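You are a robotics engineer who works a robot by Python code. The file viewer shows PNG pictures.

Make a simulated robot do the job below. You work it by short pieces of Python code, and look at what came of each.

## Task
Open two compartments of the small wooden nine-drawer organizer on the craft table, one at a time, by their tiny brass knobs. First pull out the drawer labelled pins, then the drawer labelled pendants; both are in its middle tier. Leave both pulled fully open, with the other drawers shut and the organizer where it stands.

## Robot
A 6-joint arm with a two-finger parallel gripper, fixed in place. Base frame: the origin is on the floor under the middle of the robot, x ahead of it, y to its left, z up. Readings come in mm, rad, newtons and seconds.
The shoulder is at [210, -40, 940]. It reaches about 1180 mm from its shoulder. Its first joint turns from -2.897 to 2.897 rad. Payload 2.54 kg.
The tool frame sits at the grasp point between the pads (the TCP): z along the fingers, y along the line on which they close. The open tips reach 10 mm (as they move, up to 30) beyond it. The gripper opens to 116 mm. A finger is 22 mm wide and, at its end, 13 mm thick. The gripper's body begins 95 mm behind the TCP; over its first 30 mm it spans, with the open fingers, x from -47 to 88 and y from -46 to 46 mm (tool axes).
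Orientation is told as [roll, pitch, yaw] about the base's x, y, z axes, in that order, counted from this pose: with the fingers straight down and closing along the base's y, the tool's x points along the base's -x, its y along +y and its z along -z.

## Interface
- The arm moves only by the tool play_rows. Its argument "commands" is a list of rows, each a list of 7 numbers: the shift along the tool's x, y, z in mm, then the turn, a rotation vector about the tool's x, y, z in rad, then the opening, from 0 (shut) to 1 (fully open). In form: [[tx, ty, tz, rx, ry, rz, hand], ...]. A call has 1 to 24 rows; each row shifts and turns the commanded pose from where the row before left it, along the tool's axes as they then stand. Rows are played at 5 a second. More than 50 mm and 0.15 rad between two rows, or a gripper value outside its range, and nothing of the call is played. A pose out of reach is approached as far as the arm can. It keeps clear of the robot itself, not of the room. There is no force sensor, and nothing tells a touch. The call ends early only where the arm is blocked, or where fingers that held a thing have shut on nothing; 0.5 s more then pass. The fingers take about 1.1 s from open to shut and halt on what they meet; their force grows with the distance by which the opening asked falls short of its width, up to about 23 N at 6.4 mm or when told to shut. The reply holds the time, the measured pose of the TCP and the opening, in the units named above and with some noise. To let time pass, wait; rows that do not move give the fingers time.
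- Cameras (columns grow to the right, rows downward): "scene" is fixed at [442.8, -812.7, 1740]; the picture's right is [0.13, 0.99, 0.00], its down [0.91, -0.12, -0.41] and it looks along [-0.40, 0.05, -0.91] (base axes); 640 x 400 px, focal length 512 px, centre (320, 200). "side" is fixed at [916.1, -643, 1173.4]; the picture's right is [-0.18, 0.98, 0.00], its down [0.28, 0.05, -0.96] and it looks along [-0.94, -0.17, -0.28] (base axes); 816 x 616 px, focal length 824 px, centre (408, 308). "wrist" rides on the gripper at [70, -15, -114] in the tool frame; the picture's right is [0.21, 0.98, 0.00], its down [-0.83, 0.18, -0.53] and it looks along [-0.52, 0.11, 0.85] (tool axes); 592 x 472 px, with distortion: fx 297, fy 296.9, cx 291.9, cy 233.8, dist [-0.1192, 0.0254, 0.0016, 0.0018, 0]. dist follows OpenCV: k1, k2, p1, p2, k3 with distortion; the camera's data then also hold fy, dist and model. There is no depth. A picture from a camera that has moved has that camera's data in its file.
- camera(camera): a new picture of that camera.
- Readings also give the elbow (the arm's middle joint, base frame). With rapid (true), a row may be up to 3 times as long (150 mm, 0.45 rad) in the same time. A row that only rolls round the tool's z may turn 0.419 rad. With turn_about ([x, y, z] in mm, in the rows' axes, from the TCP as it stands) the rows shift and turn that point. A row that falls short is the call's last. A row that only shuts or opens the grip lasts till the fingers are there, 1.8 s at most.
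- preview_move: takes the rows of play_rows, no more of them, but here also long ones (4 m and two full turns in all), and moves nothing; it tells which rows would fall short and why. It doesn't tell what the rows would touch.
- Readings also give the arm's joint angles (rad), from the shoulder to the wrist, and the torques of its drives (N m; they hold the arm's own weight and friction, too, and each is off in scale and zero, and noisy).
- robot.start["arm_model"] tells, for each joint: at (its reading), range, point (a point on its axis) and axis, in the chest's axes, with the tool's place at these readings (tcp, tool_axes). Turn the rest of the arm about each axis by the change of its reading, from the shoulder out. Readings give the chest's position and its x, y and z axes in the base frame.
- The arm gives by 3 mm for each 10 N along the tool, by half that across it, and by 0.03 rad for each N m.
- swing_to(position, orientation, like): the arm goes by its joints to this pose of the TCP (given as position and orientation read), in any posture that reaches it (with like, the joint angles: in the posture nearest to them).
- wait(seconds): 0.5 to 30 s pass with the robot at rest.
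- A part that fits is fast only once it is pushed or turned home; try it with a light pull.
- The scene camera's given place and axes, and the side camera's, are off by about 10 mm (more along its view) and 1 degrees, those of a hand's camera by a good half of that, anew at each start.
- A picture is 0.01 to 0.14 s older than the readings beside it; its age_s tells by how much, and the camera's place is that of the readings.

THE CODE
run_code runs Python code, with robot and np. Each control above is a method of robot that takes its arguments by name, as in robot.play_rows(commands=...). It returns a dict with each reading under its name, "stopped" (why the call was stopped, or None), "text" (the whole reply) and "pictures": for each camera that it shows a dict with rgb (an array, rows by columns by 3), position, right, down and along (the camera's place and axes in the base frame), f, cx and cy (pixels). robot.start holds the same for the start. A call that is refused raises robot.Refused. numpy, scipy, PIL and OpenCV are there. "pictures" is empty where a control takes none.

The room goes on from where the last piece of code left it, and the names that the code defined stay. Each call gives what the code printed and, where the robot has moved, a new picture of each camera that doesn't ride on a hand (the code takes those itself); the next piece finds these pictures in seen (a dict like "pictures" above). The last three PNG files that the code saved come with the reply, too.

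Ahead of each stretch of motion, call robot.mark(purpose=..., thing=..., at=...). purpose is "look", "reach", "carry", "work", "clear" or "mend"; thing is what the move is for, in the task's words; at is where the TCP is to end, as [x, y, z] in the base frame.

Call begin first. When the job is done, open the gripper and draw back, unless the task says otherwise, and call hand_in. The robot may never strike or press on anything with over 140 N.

Request:
begin()

```text
The code runs in /workdir/runs/start0.
clock: 0.0
position: [-112.5, -434.1, 1061.7]
orientation: [0.002, 0.0, 0.0]
finger_gap: 116.0
joint angles: [2.258, 0.047, 0.0, 1.766, 0.0, 1.571, -2.258]
joint torques: [-0.55, -12.8, -1.31, -11.77, 0.04, -0.19, -0.03]
elbow: [197.2, -55.4, 1384.6]
chest position: [211.3, -1.4, 939.1]
chest axes: [[1.0, 0.0, -0.0002], [0.0, 1.0, 0.0011], [0.0002, -0.0011, 1.0]]
at 0 s; pictures: scene, side
```

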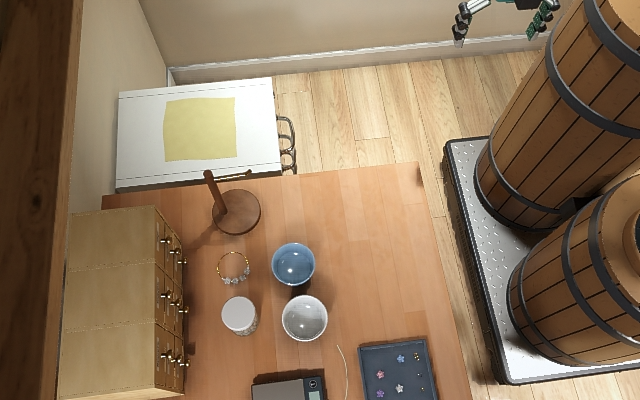

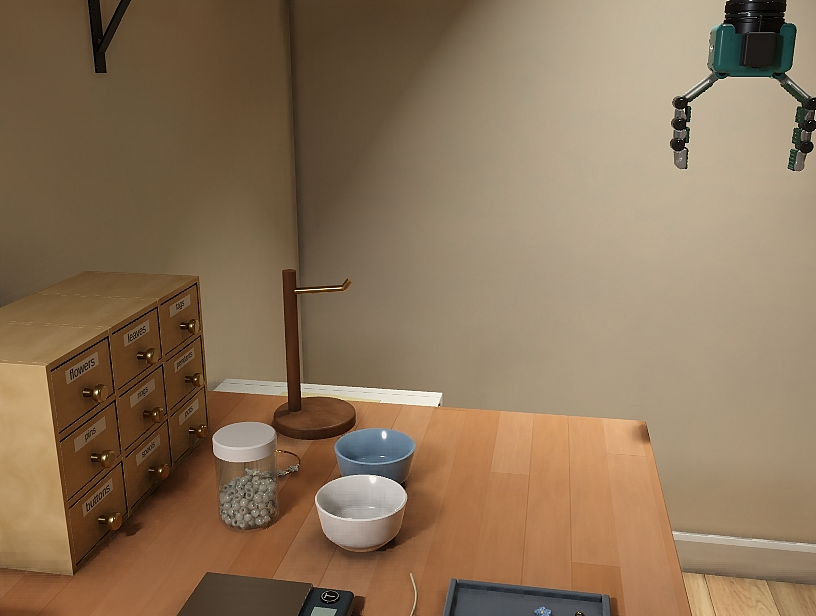

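```python
from PIL import Image
import json
S=robot.start
print({k:v for k,v in S.items() if k not in('pictures',)})
for n,p in S['pictures'].items():
    print(n,{k:v for k,v in p.items() if k!='rgb'})
def crop(p,box,s,name):
    im=Image.fromarray(np.asarray(p['rgb']).astype(np.uint8)).crop(box)
    im=im.resize((im.width*s,im.height*s),Image.LANCZOS); im.save(name)
crop(S['pictures']['side'],(30,260,250,590),4,'a.png')
crop(S['pictures']['scene'],(120,190,280,400),6,'b.png')
w=robot.camera(camera='wrist')
print(w['text'])
p=w['pictures']['wrist'];print({k:v for k,v in p.items() if k!='rgb'})
crop(p,(0,0,592,472),2,'c.png')
```

```text
{'stopped': None, 'text': 'clock: 0.0\nposition: [-112.5, -434.1, 1061.7]\norientation: [0.002, 0.0, 0.0]\nfinger_gap: 116.0\njoint angles: [2.258, 0.047, 0.0, 1.766, 0.0, 1.571, -2.258]\njoint torques: [-0.55, -12.8, -1.31, -11.77, 0.04, -0.19, -0.03]\nelbow: [197.2, -55.4, 1384.6]\nchest position: [211.3, -1.4, 939.1]\nchest axes: [[1.0, 0.0, -0.0002], [0.0, 1.0, 0.0011], [0.0002, -0.0011, 1.0]]', 'clock': 0.0, 'position': [-112.5, -434.1, 1061.7], 'orientation': [0.002, 0.0, 0.0], 'finger_gap': 116.0, 'joint angles': [2.258, 0.047, 0.0, 1.766, 0.0, 1.571, -2.258], 'joint torques': [-0.55, -12.8, -1.31, -11.77, 0.04, -0.19, -0.03], 'elbow': [197.2, -55.4, 1384.6], 'chest position': [211.3, -1.4, 939.1], 'chest axes': [[1.0, 0.0, -0.0002], [0.0, 1.0, 0.0011], [0.0002, -0.0011, 1.0]], 'arm_model': {'at': [2.25898, 0.04712, 0.0, 1.76662, 0.0, 1.5708, -2.25898], 'range': [[-2.86234, 2.86234], [-0.90757, 1.46608], [0.0, 0.0], [0.48869, 2.9147], [-2.86234, 2.86234], [-2.00713, 2.00713], [-3.00197, 3.00197]], 'point': [[-0.2, -39.1, -159.2], [-0.2, -39.0, 0.8], [-4.3, -43.7, 134.2], [-13.7, -54.7, 445.5], [-259.6, -353.9, 369.0], [-323.1, -431.1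, 369.0], [-323.1, -431.2, 304.0]], 'axis': [[0.0002, -0.0011, -1.0], [0.0, 0.0, 0.0], [0.0, 0.0, 0.0], [0.0, 0.0, 0.0], [-0.6351, -0.7724, 0.0007], [0.7724, -0.6351, 0.0008], [0.0002, -0.0011, -1.0]], 'slides': [False, False, False, False, False, False, False], 'tcp': [-323.1, -431.4, 124.1], 'tool_axes': [[-1.0, 0.0, -0.0002], [0.0001, 1.0, -0.0011], [0.0002, -0.0011, -1.0]]}}
scene {'position': array([ 442.8, -812.7, 1740. ]), 'right': array([0.1329, 0.9911, 0.    ]), 'down': array([ 0.9062, -0.1215, -0.4051]), 'along': array([-0.4015,  0.0538, -0.9143]), 'f': 512.0, 'cx': 320.0, 'cy': 200.0, 'age_s': 0.094}
wrist {'position': array([-182.2, -449.1, 1176.2]), 'right': array([-0.2146,  0.9767,  0.0014]), 'down': array([0.8271, 0.1808, 0.5321]), 'along': array([ 0.5194,  0.1154, -0.8467]), 'f': 297.0, 'cx': 291.9, 'cy': 233.8, 'fy': 296.9, 'dist': array([-0.1192,  0.0254,  0.0016,  0.0018,  0.    ]), 'model': 'radial', 'age_s': 0.047}
side {'position': array([ 916.1, -643. , 1173.4]), 'right': array([-0.1783,  0.984 ,  0.    ]), 'down': array([ 0.2767,  0.0501, -0.9596]), 'along': array([-0.9443, -0.1711, -0.2813]), 'f': 823.5, 'cx': 408.0, 'cy': 308.0, 'age_s': 0.099}
taken
{'position': array([-182.2, -449.1, 1176.2]), 'right': array([-0.2146,  0.9767,  0.0014]), 'down': array([0.8271, 0.1808, 0.5321]), 'along': array([ 0.5194,  0.1154, -0.8467]), 'f': 297.0, 'cx': 291.9, 'cy': 233.8, 'fy': 296.9, 'dist': array([-0.1192,  0.0254,  0.0016,  0.0018,  0.    ]), 'model': 'radial', 'age_s': 0.047}
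at 0 s; pictures: a.png, b.png, c.png
```

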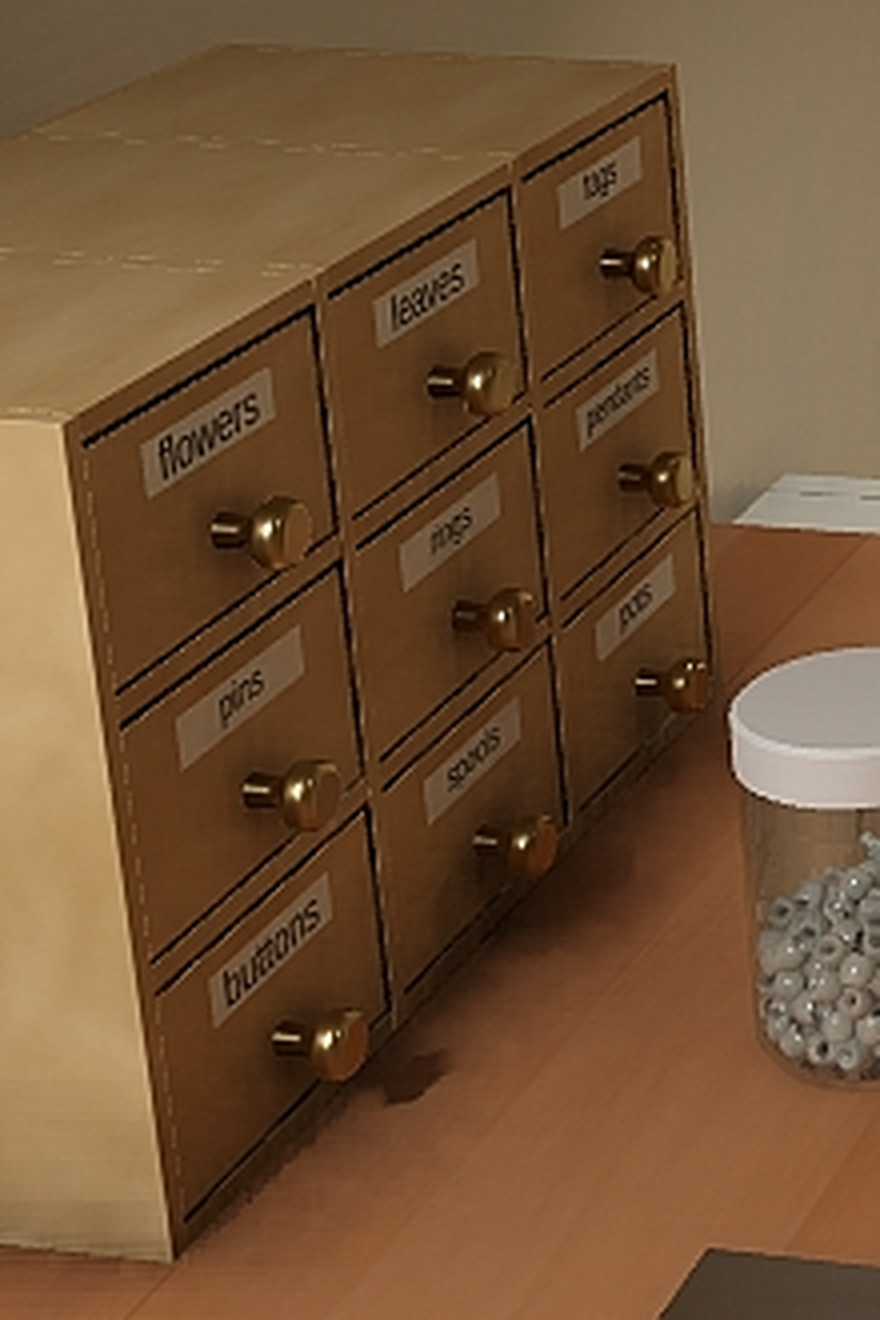

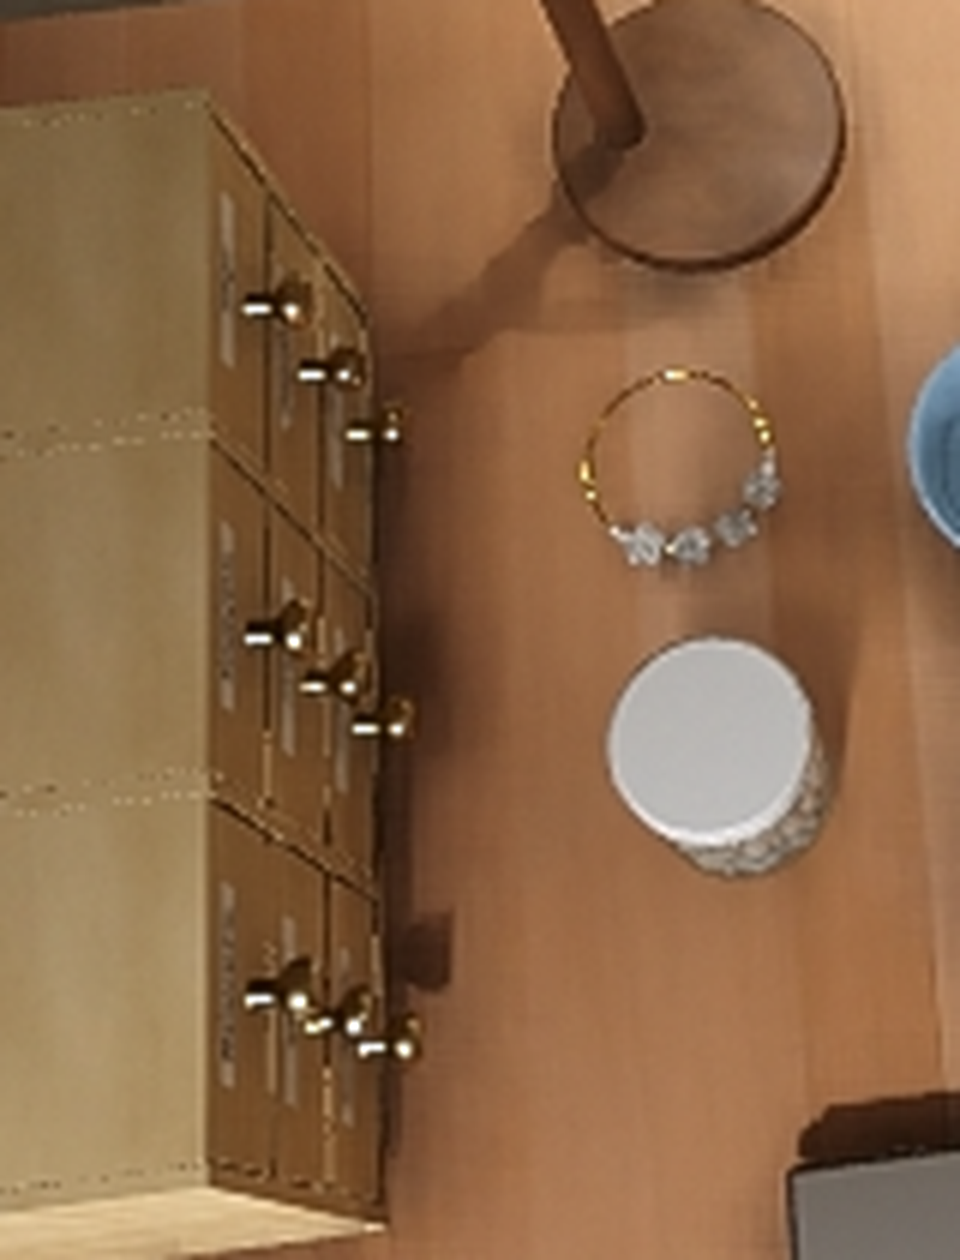

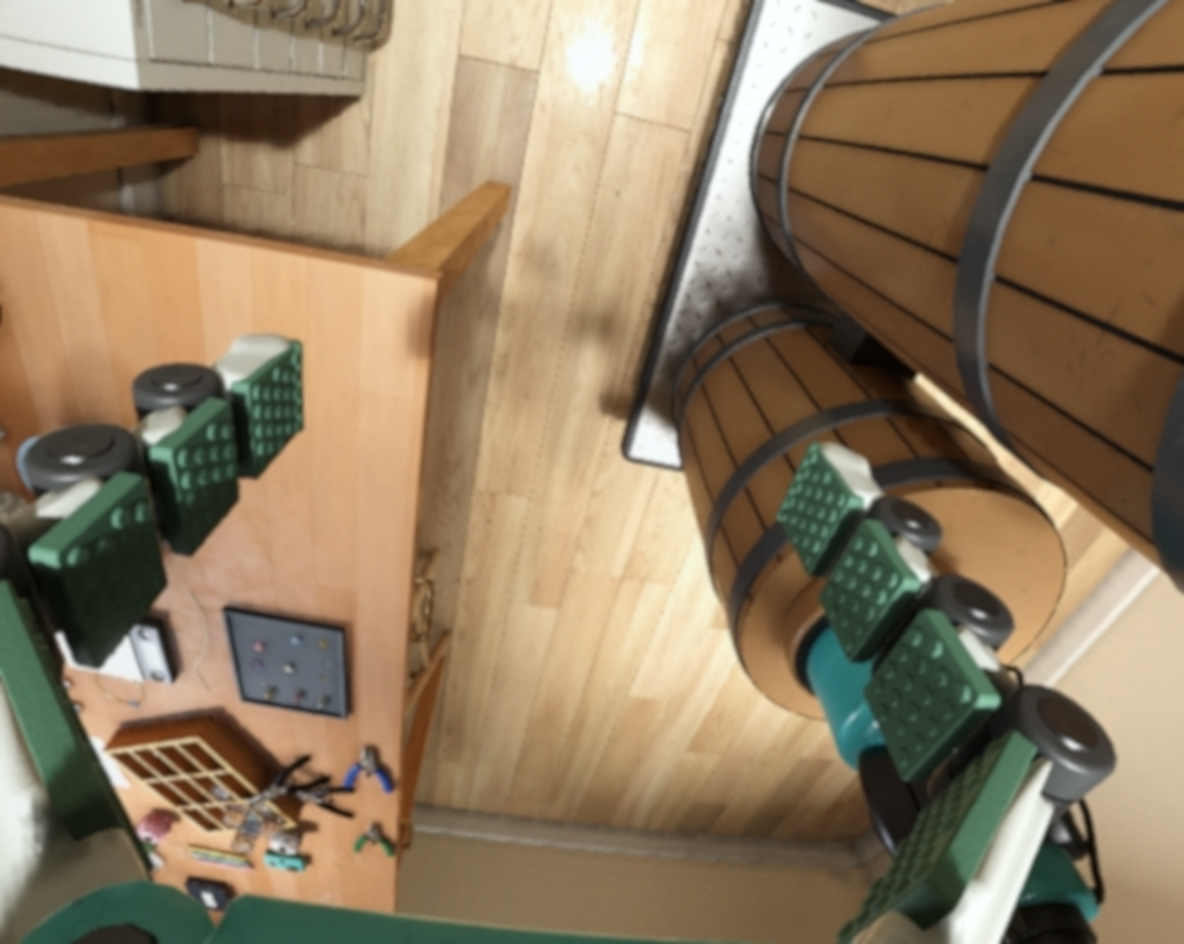

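```python
import cv2
from scipy.spatial.transform import Rotation as Rot
np.set_printoptions(precision=2,suppress=True)
def ray(p,u,v):
    if 'dist' in p and p.get('dist') is not None:
        K=np.array([[p['f'],0,p['cx']],[0,p.get('fy',p['f']),p['cy']],[0,0,1]])
        x,y=cv2.undistortPointsIter(np.array([[[u,v]]],float),K,np.array(p['dist'],float),None,None,(3,100,1e-9))[0,0]
    else:
        x=(u-p['cx'])/p['f'];y=(v-p['cy'])/p['f']
    d=np.array(p['right'])*x+np.array(p['down'])*y+np.array(p['along'])
    return np.array(p['position'],float),d/np.linalg.norm(d)
def proj(p,X):
    X=np.atleast_2d(np.array(X,float))-p['position']
    c=np.stack([X@p['right'],X@p['down'],X@p['along']],1)
    K=np.array([[p['f'],0,p['cx']],[0,p.get('fy',p['f']),p['cy']],[0,0,1]])
    d=np.array(p['dist'],float) if 'dist' in p else np.zeros(5)
    return cv2.projectPoints(c,np.zeros(3),np.zeros(3),K,d)[0][:,0]
def tri(rs):
    A=np.zeros((3,3));b=np.zeros(3)
    for o,d in rs:
        M=np.eye(3)-np.outer(d,d);A+=M;b+=M@o
    X=np.linalg.solve(A,b)
    return X,[float(np.linalg.norm(np.cross(X-o,d)).round(1)) for o,d in rs]
sd=S['pictures']['side'];sc=S['pictures']['scene']
fs=lambda x,y:(30+x/4-.5,260+y/4-.5)
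fc=lambda x,y:(120+x/6-.5,190+y/6-.5)
pts={'flowers':((281,533),(300,990)),'pins':((312,795),(356,1015)),'buttons':((338,1044),(405,1042)),
'leaves':((490,384),(296,630)),'rings':((513,619),(352,678)),'spools':((532,846),(398,722)),
'tags':((657,265),(295,303)),'pendants':((673,479),(348,368)),'pots':((688,684),(393,428)),
'TLfront':((65,422),(208,1185)),'TRfront':((676,65),(205,88)),'BLfront':((174,1260),(385,1226)),'BRfront':((716,715),(373,322))}
for k,(a,b) in pts.items():
    print(k,*tri([ray(sd,*fs(*a)),ray(sc,*fc(*b))]))
oth={'jar top':((244,436),(238.5,313)),'post top':((289,270),(208,173)),'arm tip':((349,280),(250,171)),'stand base':((314,412),(236,211)),
'white bowl rim':((361,497),(304.5,317.5)),'blue rim':((375,446),(293,263.5)),'table corner':((645,420),(418,162))}
for k,(a,b) in oth.items():
    print(k,*tri([ray(sd,*a),ray(sc,*b)]))
print(proj(sd,S['position']),proj(sc,S['position']))
crop(sd,(640,0,816,200),5,'a.png');crop(sc,(430,0,600,70),6,'b.png')
```

```text
flowers [  305.66 -1031.5    899.93] [3.8, 3.8]
pins [  304.19 -1032.5    835.97] [4.1, 4.1]
buttons [  304.36 -1033.32   772.84] [4.4, 4.4]
leaves [  209.2  -1031.06   900.57] [3.6, 3.6]
rings [  208.31 -1031.4    837.44] [3.8, 3.8]
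spools [  207.6  -1032.76   773.64] [4.2, 4.2]
tags [  113.59 -1029.99   901.5 ] [3.3, 3.3]
pendants [  112.33 -1030.73   838.36] [3.3, 3.3]
pots [  111.88 -1031.62   775.67] [3.7, 3.7]
TLfront [  356.15 -1043.7    943.38] [3.0, 3.0]
TRfront [   62.72 -1043.31   944.69] [2.9, 2.9]
BLfront [  353.59 -1047.2    746.95] [4.1, 4.1]
BRfront [   61.71 -1046.21   741.44] [2.7, 2.7]
jar top [ 241.28 -926.93  837.38] [3.6, 3.6]
post top [  15.73 -950.32  944.07] [2.1, 2.1]
arm tip [  16.98 -877.95  935.47] [2.4, 2.4]
stand base [  15.18 -927.26  765.  ] [3.3, 3.3]
white bowl rim [ 255.47 -811.8   791.84] [4.9, 4.9]
blue rim [ 150.69 -821.47  792.64] [4.7, 4.7]
table corner [ -50.88 -527.23  756.51] [4.4, 4.4]
[[739.24 165.81]] [[498.73  37.28]]
at 0 s; pictures: a.png, b.png
```

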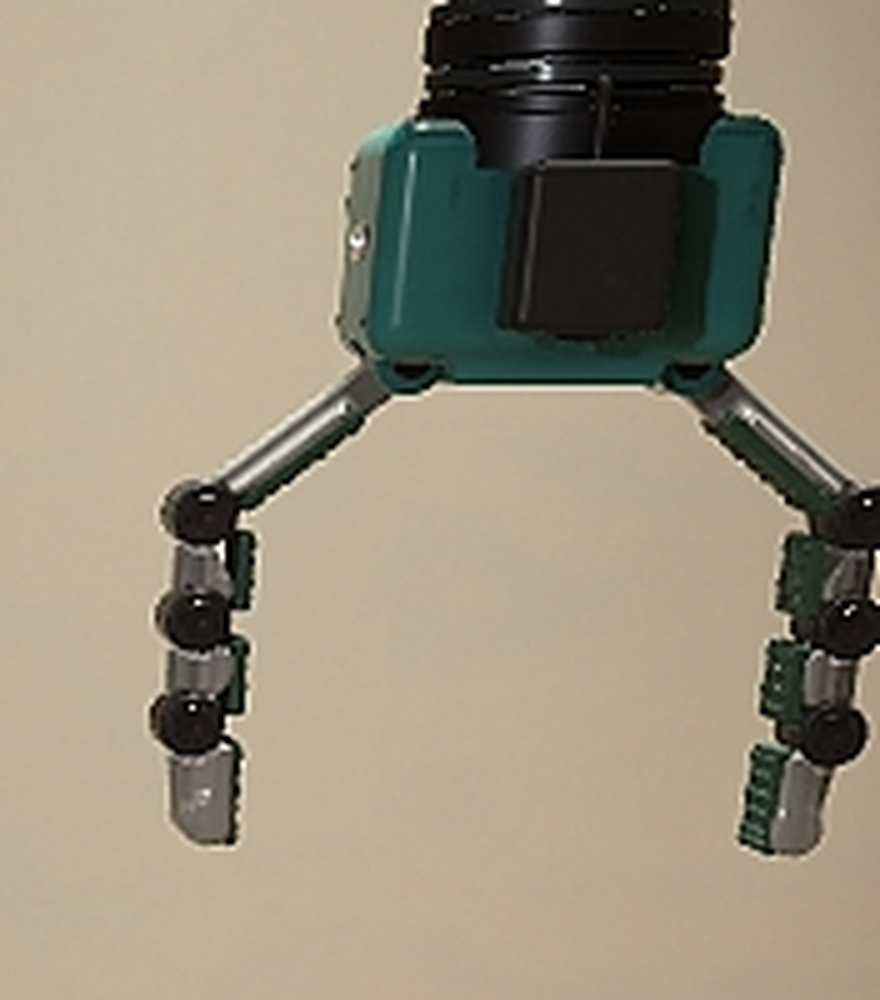

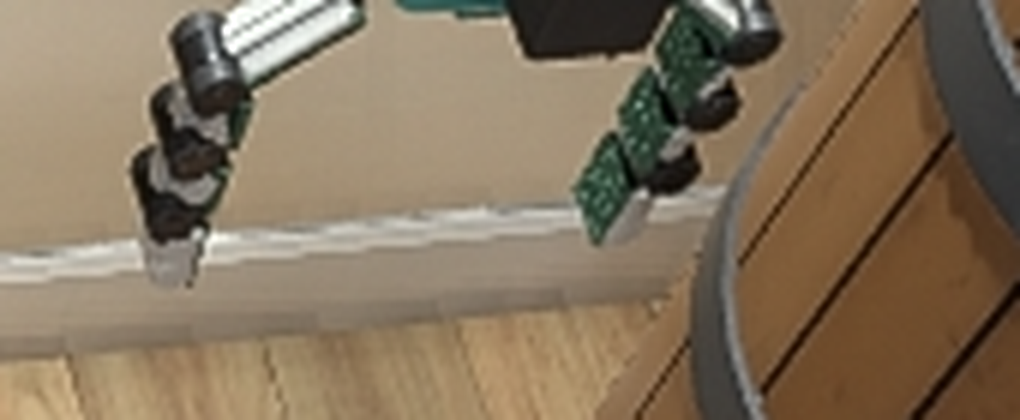

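```python
R0=np.diag([-1.,1,-1])
def Rof(o): return Rot.from_euler('xyz',o).as_matrix()@R0
def Rpitch(deg):
    t=np.radians(deg);c,s=np.cos(t),np.sin(t)
    return np.array([[0,s,-c],[1,0,0],[0,-c,-s]]).T
cmd={'p':np.array(S['position'],float),'R':Rof([0.001,0,0]),'h':1.0}
def rows_from(poses):
    p,R=cmd['p'].copy(),cmd['R'].copy();rows=[]
    for q,Q,h in poses:
        rows.append([*map(float,R.T@(q-p)),*map(float,Rot.from_matrix(R.T@Q).as_rotvec()),float(h)])
        p,R=q,Q
    return rows
def prof(n,ramp=3):
    w=np.array([min(1,(i+1)/(ramp+1),(n-i)/(ramp+1)) for i in range(n)]);return np.cumsum(w)/w.sum()
def line(q,Q=None,h=None,n=5,ramp=2):
    q=np.array(q,float);Q=cmd['R'] if Q is None else Q;h=cmd['h'] if h is None else h
    rv=Rot.from_matrix(cmd['R'].T@Q).as_rotvec()
    return [(cmd['p']+(q-cmd['p'])*s,cmd['R']@Rot.from_rotvec(rv*s).as_matrix(),cmd['h']+(h-cmd['h'])*s) for s in prof(n,ramp)]
log=[]
def play(poses):
    r=robot.play_rows(commands=rows_from(poses))
    cmd['p'],cmd['R'],cmd['h']=np.array(poses[-1][0],float),poses[-1][1],poses[-1][2]
    log.append((cmd['p'].copy(),r))
    print(r['text']);print('stopped',r['stopped'],'cmd',cmd['p'],'err',np.array(r['position'])-cmd['p'],'rot err mrad',1000*Rot.from_matrix(Rof(r['orientation'])@cmd['R'].T).as_rotvec())
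    return r
RG=Rpitch(50)
kp=np.array([304.5,-1032,837.])
P1=kp-RG[:,2]*135
print(P1)
poses=line(P1,RG,0.30,n=19,ramp=3)
rw=np.array(rows_from(poses));print(np.linalg.norm(rw[:,:3],axis=1).max(),np.linalg.norm(rw[:,3:6],axis=1).max())
print(robot.preview_move(commands=rw.tolist())['text'])
# organizer depth
def onz(p,u,v,z):
    o,d=ray(p,u,v);return o+d*(z-o[2])/d[2]
print(onz(sd,*fs(218,44),944),onz(sd,*fs(676,65),944),onz(sd,*fs(65,422),944))
```

```text
[ 304.5  -945.22  940.42]
41.919110046066756 0.10552289746809626
every row is in reach
[   59.96 -1184.18   944.  ] [   59.78 -1041.52   944.  ] [  357.5  -1039.16   944.  ]
at 0 s; pictures: scene, side
```

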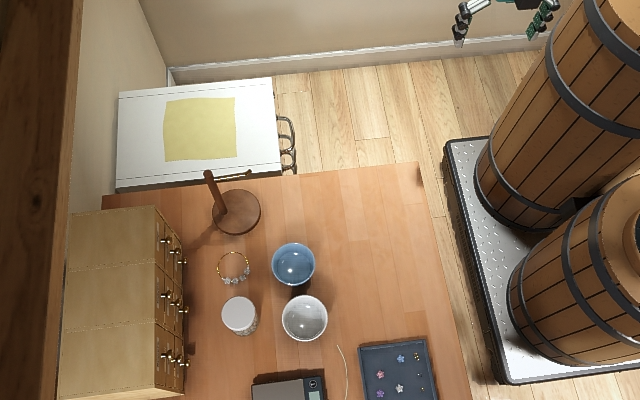

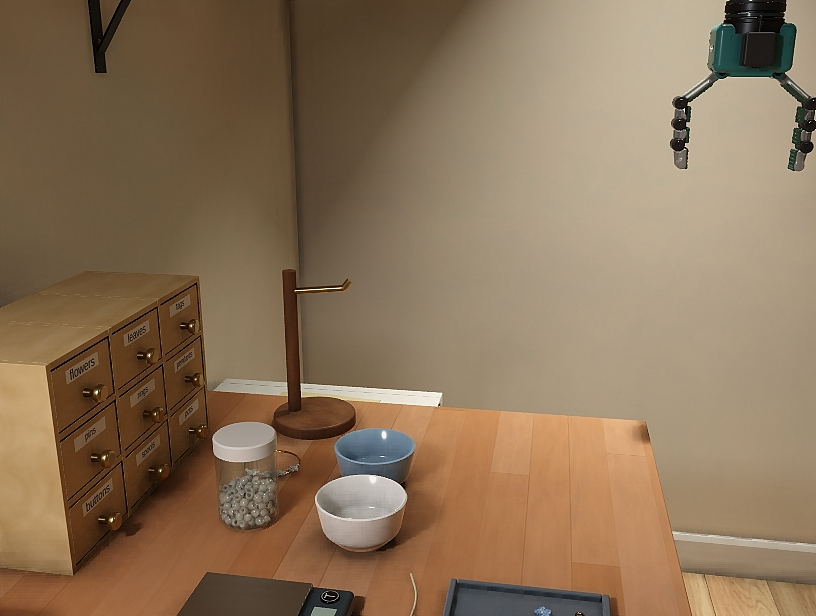

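```python
def shot(cam,n=4):
    ps=[robot.camera(camera=cam)['pictures'][cam] for _ in range(n)]
    p=dict(ps[-1]);p['rgb']=np.mean([q['rgb'].astype(float) for q in ps],0)
    for k in('position','right','down','along'): p[k]=np.mean([q[k] for q in ps],0)
    return p
ref={c:shot(c,4) for c in('side','scene')}
robot.mark(purpose='reach',thing='knob of the drawer labelled pins',at=[304.5,-1019,852])
r=play(poses)
V1={c:shot(c,3) for c in('side','scene','wrist')};V1['r']=r
crop(V1['wrist'],(0,0,592,472),2,'a.png')
crop(V1['side'],(30,200,380,590),3,'b.png')
crop(V1['scene'],(120,250,320,400),5,'c.png')
```

```text
clock: 5.0
position: [305.3, -943.6, 942.4]
orientation: [0.003, -0.699, -1.567]
finger_gap: 36.1
joint angles: [1.445, 0.693, 0.0, 1.96, -0.101, 0.876, 0.161]
joint torques: [-0.14, -27.5, -1.26, -11.67, 0.03, -1.63, -0.01]
elbow: [246.1, -321.5, 1281.2]
joints allow a turn about the tool's z of: [2.793, -3.142]
chest position: [211.2, -2.8, 939.9]
chest axes: [[1.0, 0.0, -0.0005], [0.0, 1.0, 0.0025], [0.0005, -0.0025, 1.0]]
stopped None cmd [ 304.5  -945.22  940.42] err [0.8  1.62 1.98] rot err mrad [-0.86 -2.3   5.73]
at 5 s; pictures: scene, side, a.png, b.png, c.png
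```

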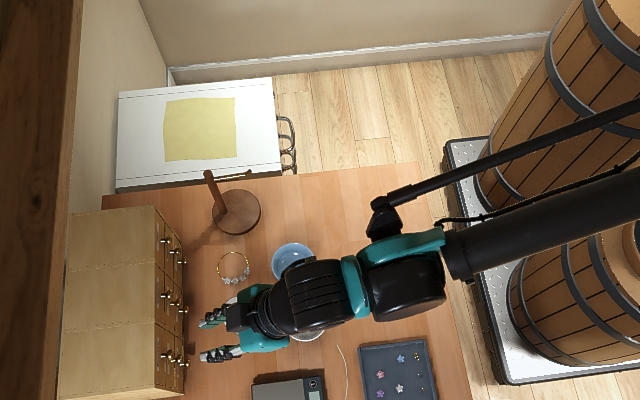

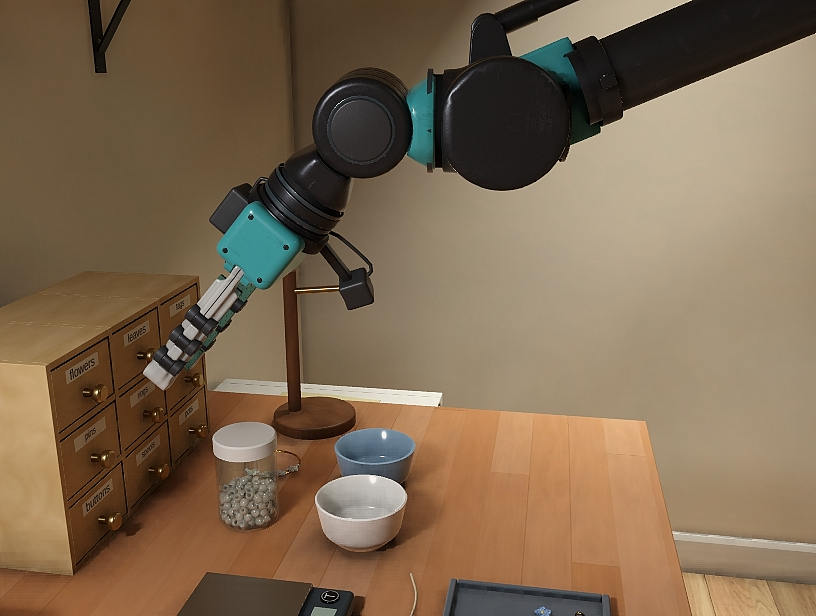

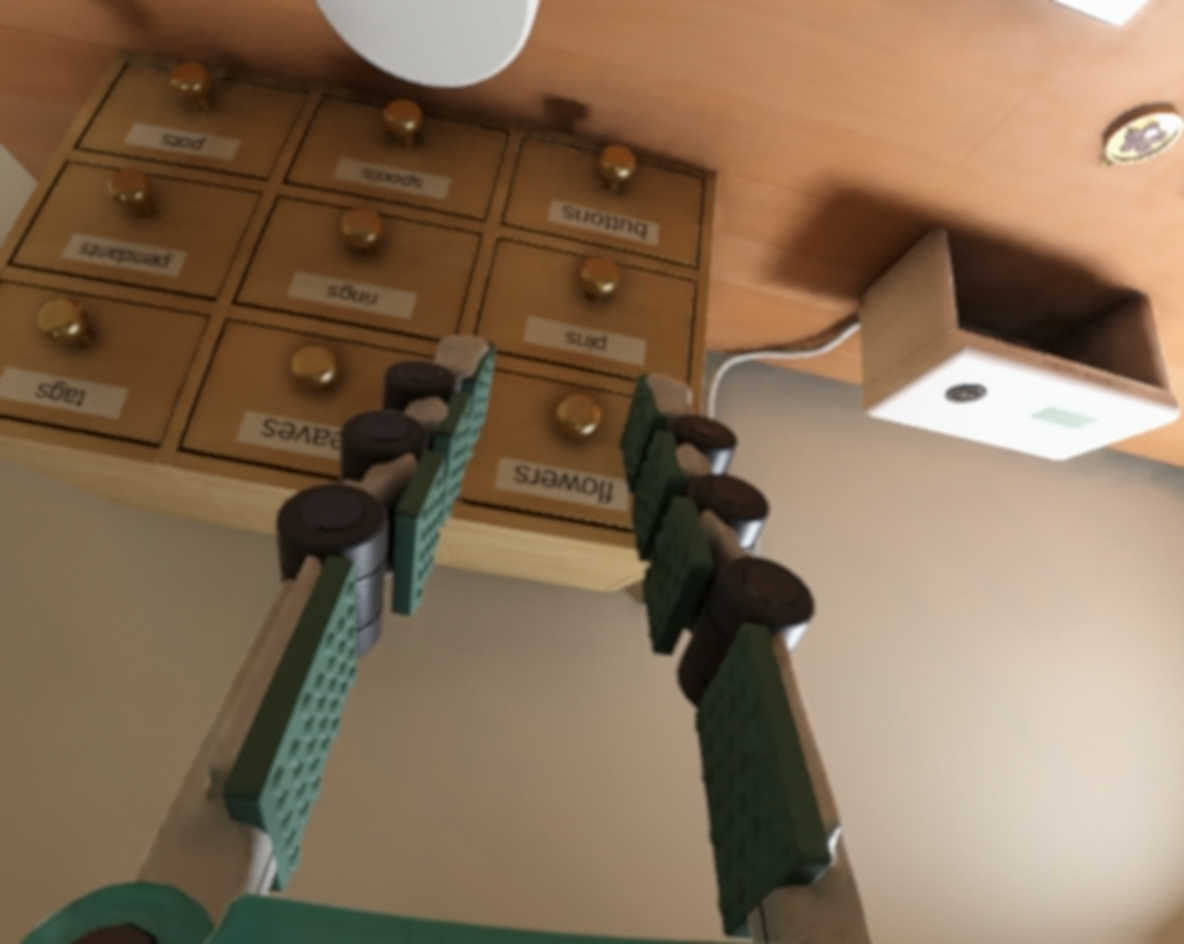

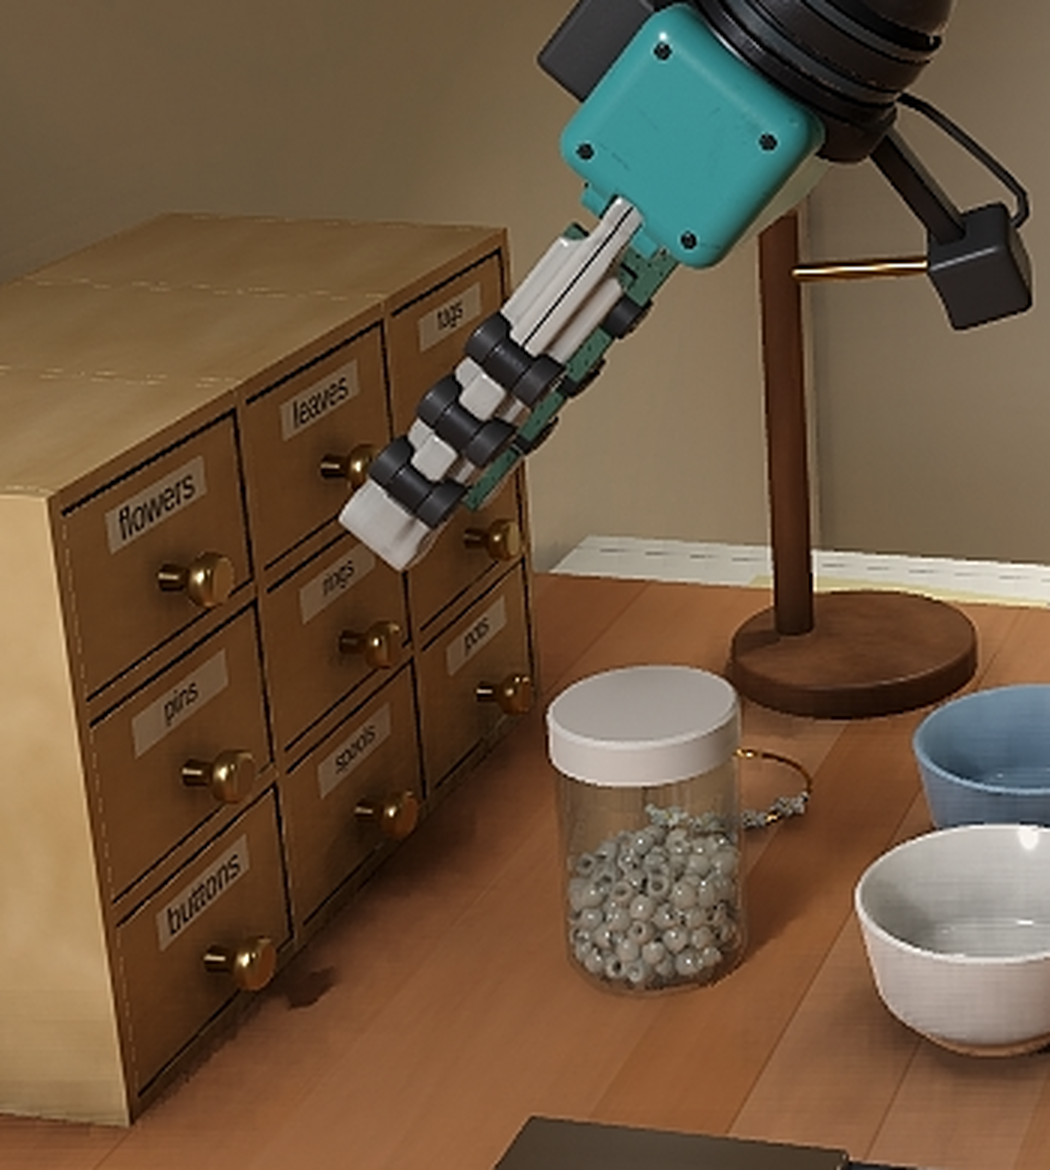

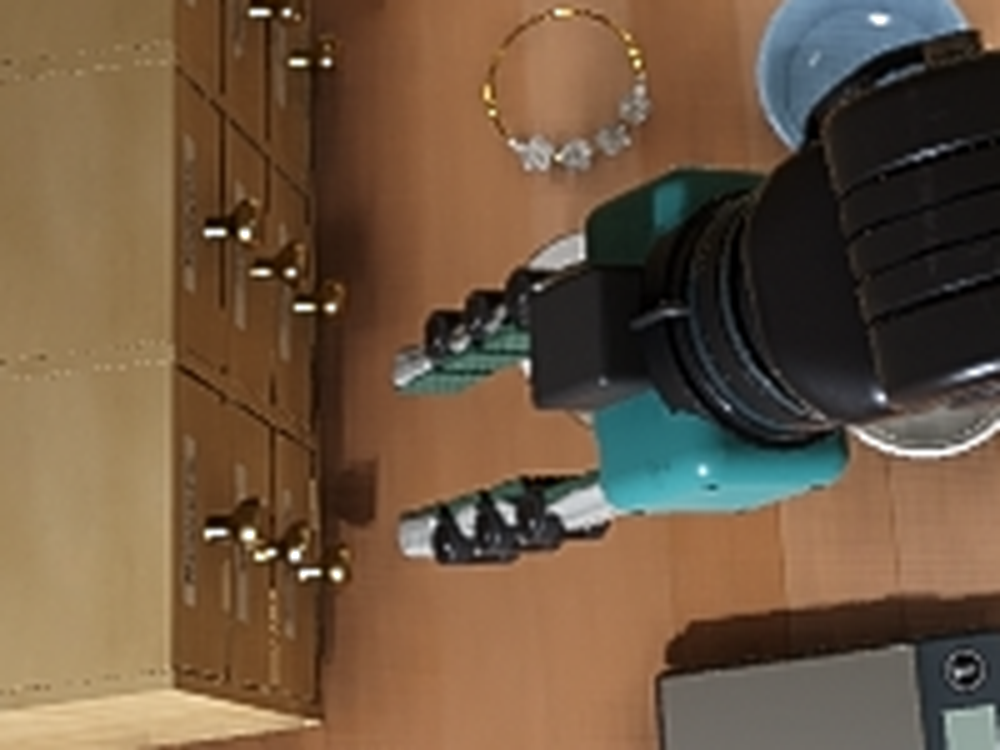

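```python
crop(V1['wrist'],(200,60,380,240),6,'a.png')
crop(V1['side'],(70,340,210,480),8,'b.png')
crop(V1['scene'],(150,300,250,400),10,'c.png')
fw=lambda x,y:(x/2-.5,y/2-.5)
wk={'flowers':(578,414),'pins':(599,274),'buttons':(617,161),'leaves':(313,366),'rings':(361,228),'spools':(403,118),'tags':(61,320),'pendants':(129,187),'pots':(190,79)}
for k in wk:
    a,b=pts[k]
    print(k,*tri([ray(sd,*fs(*a)),ray(sc,*fc(*b)),ray(V1['wrist'],*fw(*wk[k]))]))
Rm=Rof(r['orientation']);pm=np.array(r['position'])
for y in(-18,18):
  for x in(-11,11):
    X=pm+Rm@[x,y,30]
    print(x,y,proj(V1['wrist'],X),proj(sd,X),proj(sc,X))
```

```text
flowers [  307.72 -1030.43   897.  ] [4.9, 5.1, 5.9]
pins [  306.72 -1030.34   832.96] [5.0, 6.5, 7.4]
buttons [  306.76 -1030.24   769.7 ] [4.9, 7.7, 8.7]
leaves [  207.44 -1031.7    896.19] [4.6, 4.4, 3.6]
rings [  207.4  -1031.17   832.35] [5.1, 5.1, 5.5]
spools [  207.66 -1031.38   768.75] [5.1, 6.2, 7.0]
tags [  109.18 -1030.39   896.52] [3.7, 5.5, 4.5]
pendants [  108.55 -1030.74   832.33] [4.5, 5.4, 5.5]
pots [  108.92 -1030.8    769.01] [5.1, 6.2, 7.1]
-11 -18 [[253.97 215.21]] [[166.31 361.31]] [[205.77 333.59]]
11 -18 [[260.35 178.62]] [[185.66 377.7 ]] [[218.25 333.59]]
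-11 18 [[317.09 227.17]] [[146.83 375.85]] [[206.91 357.35]]
11 18 [[327.75 192.28]] [[167.17 393.03]] [[219.6  356.95]]
at 5 s; pictures: a.png, b.png, c.png
```

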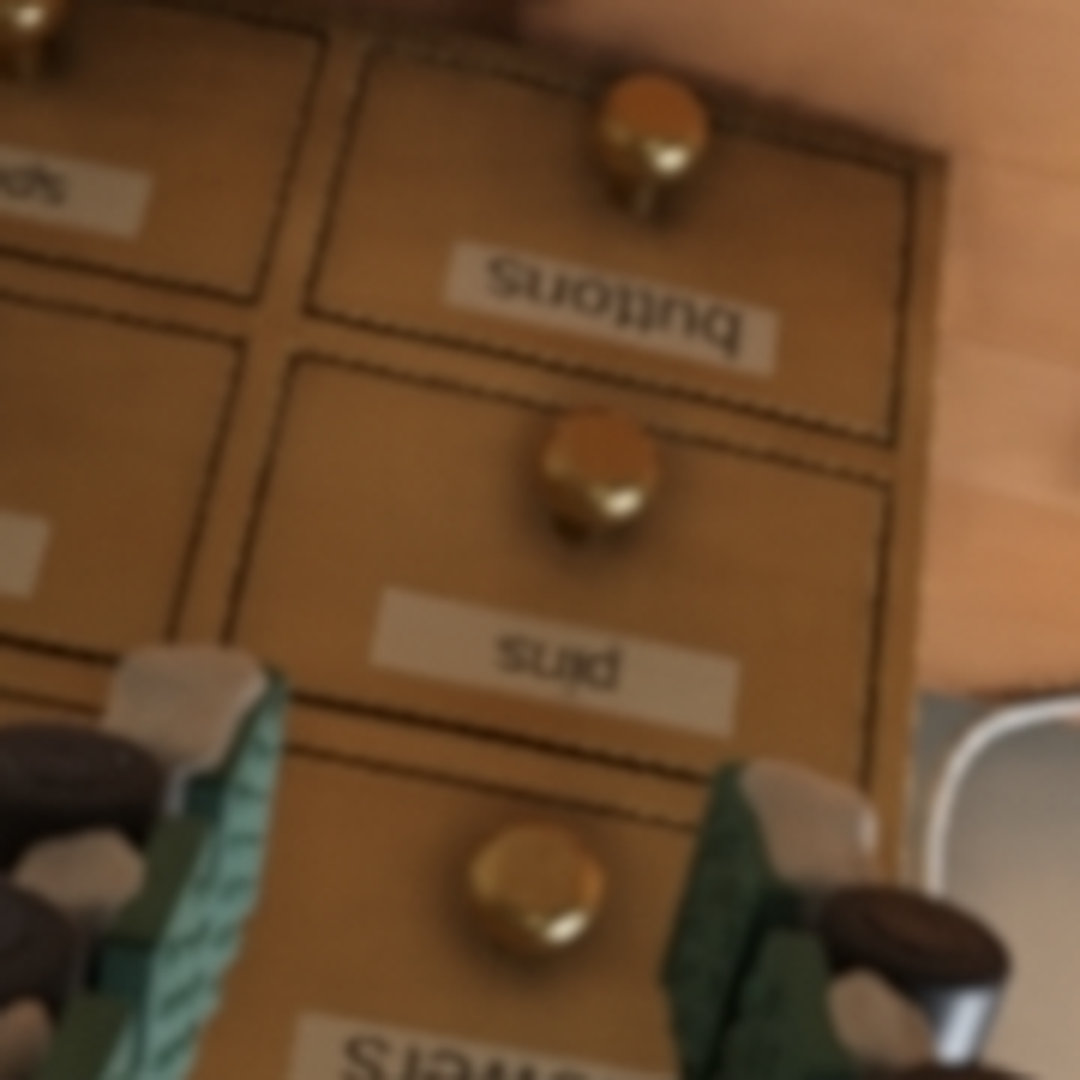

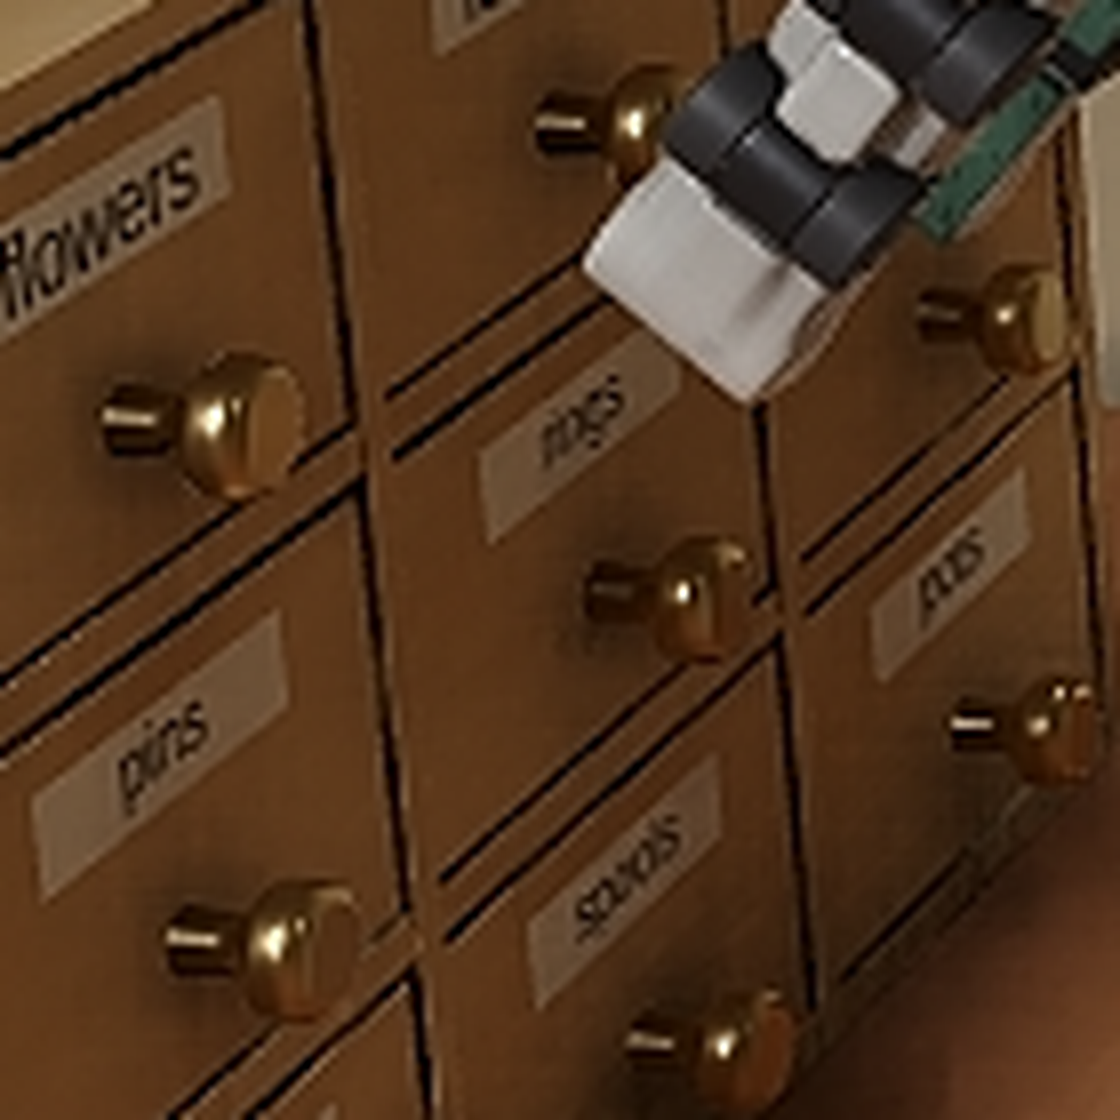

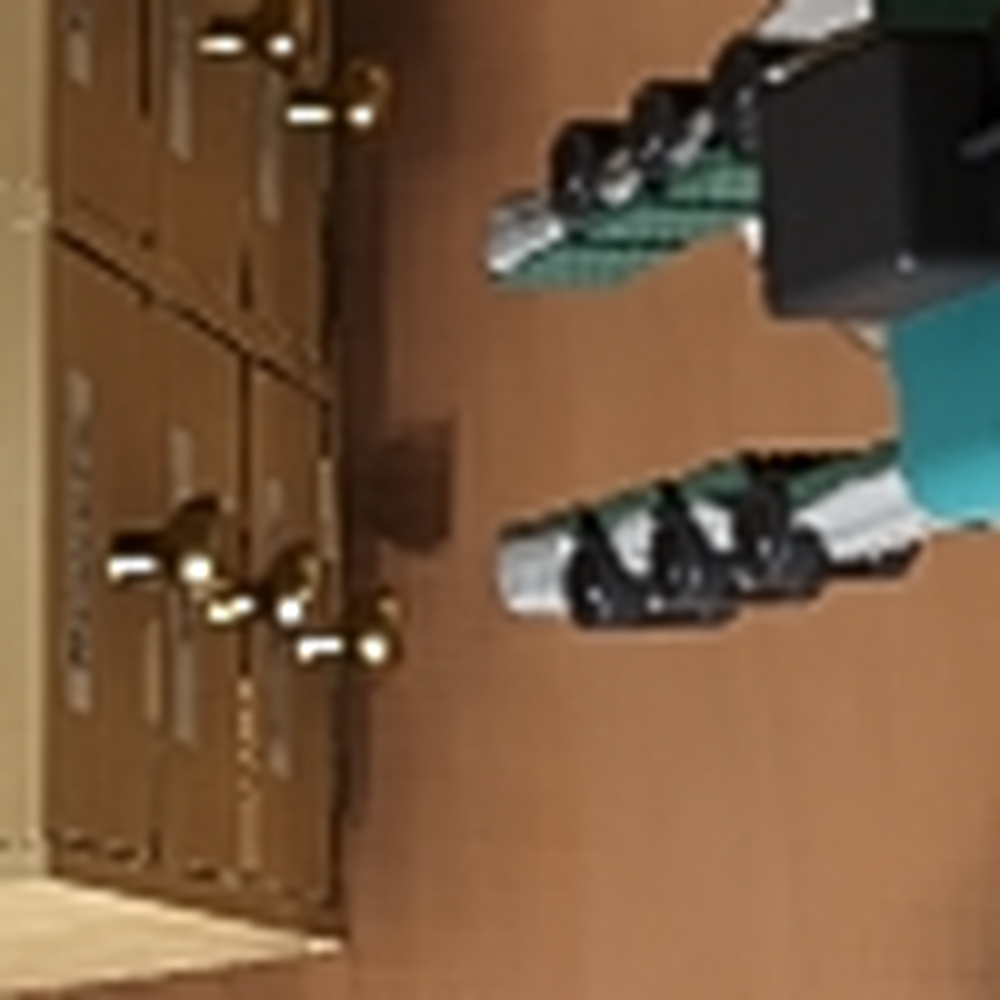

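```python
from scipy.optimize import least_squares
W0=w['pictures']['wrist']
def corr(p,d,Rt=None):
    q=dict(p);t=np.array(d[:3]);rv=np.array(d[3:])
    if Rt is not None: t=Rt@t;rv=Rt@rv
    M=Rot.from_rotvec(rv).as_matrix()
    q['position']=p['position']+t
    for k in('right','down','along'):q[k]=M@p[k]
    return q
grid={'flowers':(1,1),'pins':(1,0),'buttons':(1,-1),'leaves':(0,1),'rings':(0,0),'spools':(0,-1),'tags':(-1,1),'pendants':(-1,0),'pots':(-1,-1)}
names=dict(ox=208,oy=-1031,oz=835,yaw=0,px=96,pz=63,kd=15,hw=146,top=107,bot=-88,L=30,L0=10,sa=17,s1=-100,s2=-130,sy=46,ty=23,dw=44,dt=35,db=-22,fwid=11)
keys=list(names)
def org(P,v):
    return np.array([P['ox'],P['oy'],P['oz']])+Rot.from_rotvec([0,0,P['yaw']]).apply(v)
views={'0':(np.array(S['position']),Rof(S['orientation']),W0),'1':(pm,Rm,V1['wrist'])}
obs=[] # cam, view, fn, uv, sigma
def K_(k): i,j=grid[k];return lambda P:org(P,[i*P['px'],0,j*P['pz']])
def T_(v,f): return lambda P:views[v][0]+views[v][1]@np.array(f(P),float)
def D_(k,sx,up): i,j=grid[k];return lambda P:org(P,[i*P['px']+sx*P['dw'],-P['kd'],j*P['pz']+(P['dt'] if up else P['db'])])
def C_(sx,up): return lambda P:org(P,[sx*P['hw'],-P['kd'],P['top'] if up else P['bot']])
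cv=lambda o,s:(lambda x,y:(o[0]+x/s-.5,o[1]+y/s-.5))
for k in grid:
    obs+=[('side','1',K_(k),fs(*pts[k][0]),.6),('scene','1',K_(k),fc(*pts[k][1]),.7),('wrist','1',K_(k),fw(*wk[k]),.7)]
for k,(sx,up) in {'TLfront':(1,1),'TRfront':(-1,1),'BLfront':(1,0)}.items():
    obs+=[('side','1',C_(sx,up),fs(*pts[k][0]),.7),('scene','1',C_(sx,up),fc(*pts[k][1]),.7)]
a=cv((200,60),6);b=cv((70,340),8);c=cv((150,300),10);e=cv((30,200),3)
obs+=[('wrist','1',C_(1,0),a(948,160),.8),('wrist','1',D_('pins',-1,0),a(292,352),.6),('wrist','1',D_('pins',1,0),a(890,485),.6),
('wrist','1',D_('buttons',-1,1),a(308,310),.6),('wrist','1',D_('buttons',1,1),a(893,445),.6),('wrist','1',D_('rings',1,0),a(244,342),.6),('wrist','1',D_('spools',1,1),a(258,301),.6),
('wrist','1',D_('pendants',1,0),fw(262,192),.7),('wrist','1',D_('pendants',1,1),fw(215,299),.7),('wrist','1',D_('pendants',-1,0),fw(68,162),.7),('wrist','1',D_('pendants',-1,1),fw(9,264),.7),
('side','1',D_('pins',-1,1),b(360,483),.6),('side','1',D_('pins',-1,0),b(408,912),.6),('side','1',D_('buttons',-1,1),b(413,972),.6),('side','1',D_('spools',-1,1),b(779,638),.6)]
obs+=[('wrist','1',T_('1',lambda P:[P['fwid'],-18,P['L']]),a(290,682),.7),('wrist','1',T_('1',lambda P:[P['fwid'],18,P['L']]),a(722,765),.7),
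('scene','1',T_('1',lambda P:[-P['fwid'],-18,P['L']]),c(492,285),.7),('scene','1',T_('1',lambda P:[P['fwid'],-18,P['L']]),c(612,285),1),('scene','1',T_('1',lambda P:[-P['fwid'],18,P['L']]),c(502,528),.7),
('side','1',T_('1',lambda P:[-11,P['ty'],P['L']]),b(580,263),.6),('side','1',T_('1',lambda P:[11,P['ty'],P['L']]),b(748,405),.6)]
for uv,sx,z in[((662,50),-1,'s2'),((585,151),-1,'s1'),((768,142),1,'s2'),((688,241),1,'s1')]:
    obs.append(('side','1',T_('1',lambda P,sx=sx,z=z:[sx*P['sa'],P['sy'],P[z]]),e(*uv),.5))
for cam,x,y,uv in[('side',0,-58,(686.5,168.1)),('side',0,58,(790.7,169.5)),('scene',-1,-58,(462,47.3)),('scene',-1,58,(529.2,40.5)),('scene',1,58,(525.2,31.5)),
 ('wrist',1,-58,fw(301,342)),('wrist',-1,-58,fw(302,428)),('wrist',1,58,fw(815,445)),('wrist',-1,58,fw(778,515))]:
    obs.append((cam,'0',T_('0',lambda P,x=x,y=y:[x*P['fwid'],y,P['L0']]),uv,1.2))
def cams(x,cam,v):
    if cam=='side':return corr(sd,x[0:6])
    if cam=='scene':return corr(sc,x[6:12])
    return corr(views[v][2],x[12:18],views[v][1])
def res(x):
    P=dict(zip(keys,x[18:]));o=[]
    for cam,v,f,uv,s in obs: o+=list((proj(cams(x,cam,v),f(P))[0]-uv)/s)
    o+=list(x[:18]/np.array([8]*3+[.012]*3+[8]*3+[.012]*3+[4]*3+[.008]*3))
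    o+=[(P['L0']-10)/1,(P['L']-29.5)/1.5,(P['sy']-46)/2,(P['ty']-23)/3,(P['fwid']-10.5)/.7]
    return np.array(o)
def fit(x0):
    s=least_squares(res,x0,loss='soft_l1',x_scale='jac');P=dict(zip(keys,s.x[18:]))
    sg=np.sqrt(np.diag(np.linalg.inv(s.jac.T@s.jac)))
    print({k:(round(P[k],3),round(g,2)) for k,g in zip(keys,sg[18:])});print(s.x[:18].reshape(3,6)*[1,1,1,1000,1000,1000]);print('rms',np.sqrt(np.mean(s.fun**2)),np.abs(s.fun).max())
    return s.x,P
X,P=fit(np.r_[np.zeros(18),list(names.values())])
print(K_('pins')(P),K_('pendants')(P))
SD,SC=cams(X,'side','1'),cams(X,'scene','1')
for k,(a_,b_) in oth.items(): print(k,*tri([ray(SD,*a_),ray(SC,*b_)]))
crop(ref['scene'],(210,285,270,345),14,'a.png');crop(ref['side'],(200,410,290,500),10,'b.png');crop(V1['wrist'],(150,0,280,60),8,'c.png')
```

```text
{'ox': (np.float64(220.237), np.float64(0.56)), 'oy': (np.float64(-1022.977), np.float64(1.17)), 'oz': (np.float64(835.03), np.float64(1.17)), 'yaw': (np.float64(0.002), np.float64(0.0)), 'px': (np.float64(96.085), np.float64(0.45)), 'pz': (np.float64(62.173), np.float64(0.33)), 'kd': (np.float64(13.589), np.float64(0.29)), 'hw': (np.float64(145.902), np.float64(0.7)), 'top': (np.float64(105.048), np.float64(0.69)), 'bot': (np.float64(-86.531), np.float64(0.89)), 'L': (np.float64(29.603), np.float64(1.09)), 'L0': (np.float64(9.466), np.float64(0.97)), 'sa': (np.float64(16.973), np.float64(0.21)), 's1': (np.float64(-108.789), np.float64(1.62)), 's2': (np.float64(-142.749), np.float64(1.63)), 'sy': (np.float64(46.122), np.float64(1.83)), 'ty': (np.float64(29.747), np.float64(1.84)), 'dw': (np.float64(44.356), np.float64(0.29)), 'dt': (np.float64(35.971), np.float64(0.39)), 'db': (np.float64(-18.52), np.float64(0.39)), 'fwid': (np.float64(10.511), np.float64(0.27))}
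[[ 2.98 -2.01 -2.23  3.54 -4.13 -1.28]
 [ 2.    0.14 -3.78 13.46 -5.83  7.51]
 [-5.65  6.76  6.15  1.96  4.63 -0.08]]
rms 0.5136511574146387 2.248931472865918
[  316.32 -1022.76   835.03] [  124.15 -1023.19   835.03]
jar top [ 251.85 -919.58  835.28] [0.6, 0.6]
post top [  25.99 -944.94  939.06] [0.9, 0.9]
arm tip [  26.32 -873.11  930.66] [0.9, 0.9]
stand base [  27.04 -920.28  762.13] [0.6, 0.6]
white bowl rim [ 265.01 -805.15  790.34] [0.1, 0.1]
blue rim [ 160.48 -815.2   790.24] [0.1, 0.1]
table corner [ -45.35 -522.06  752.3 ] [0.3, 0.3]
at 5 s; pictures: a.png, b.png, c.png
```

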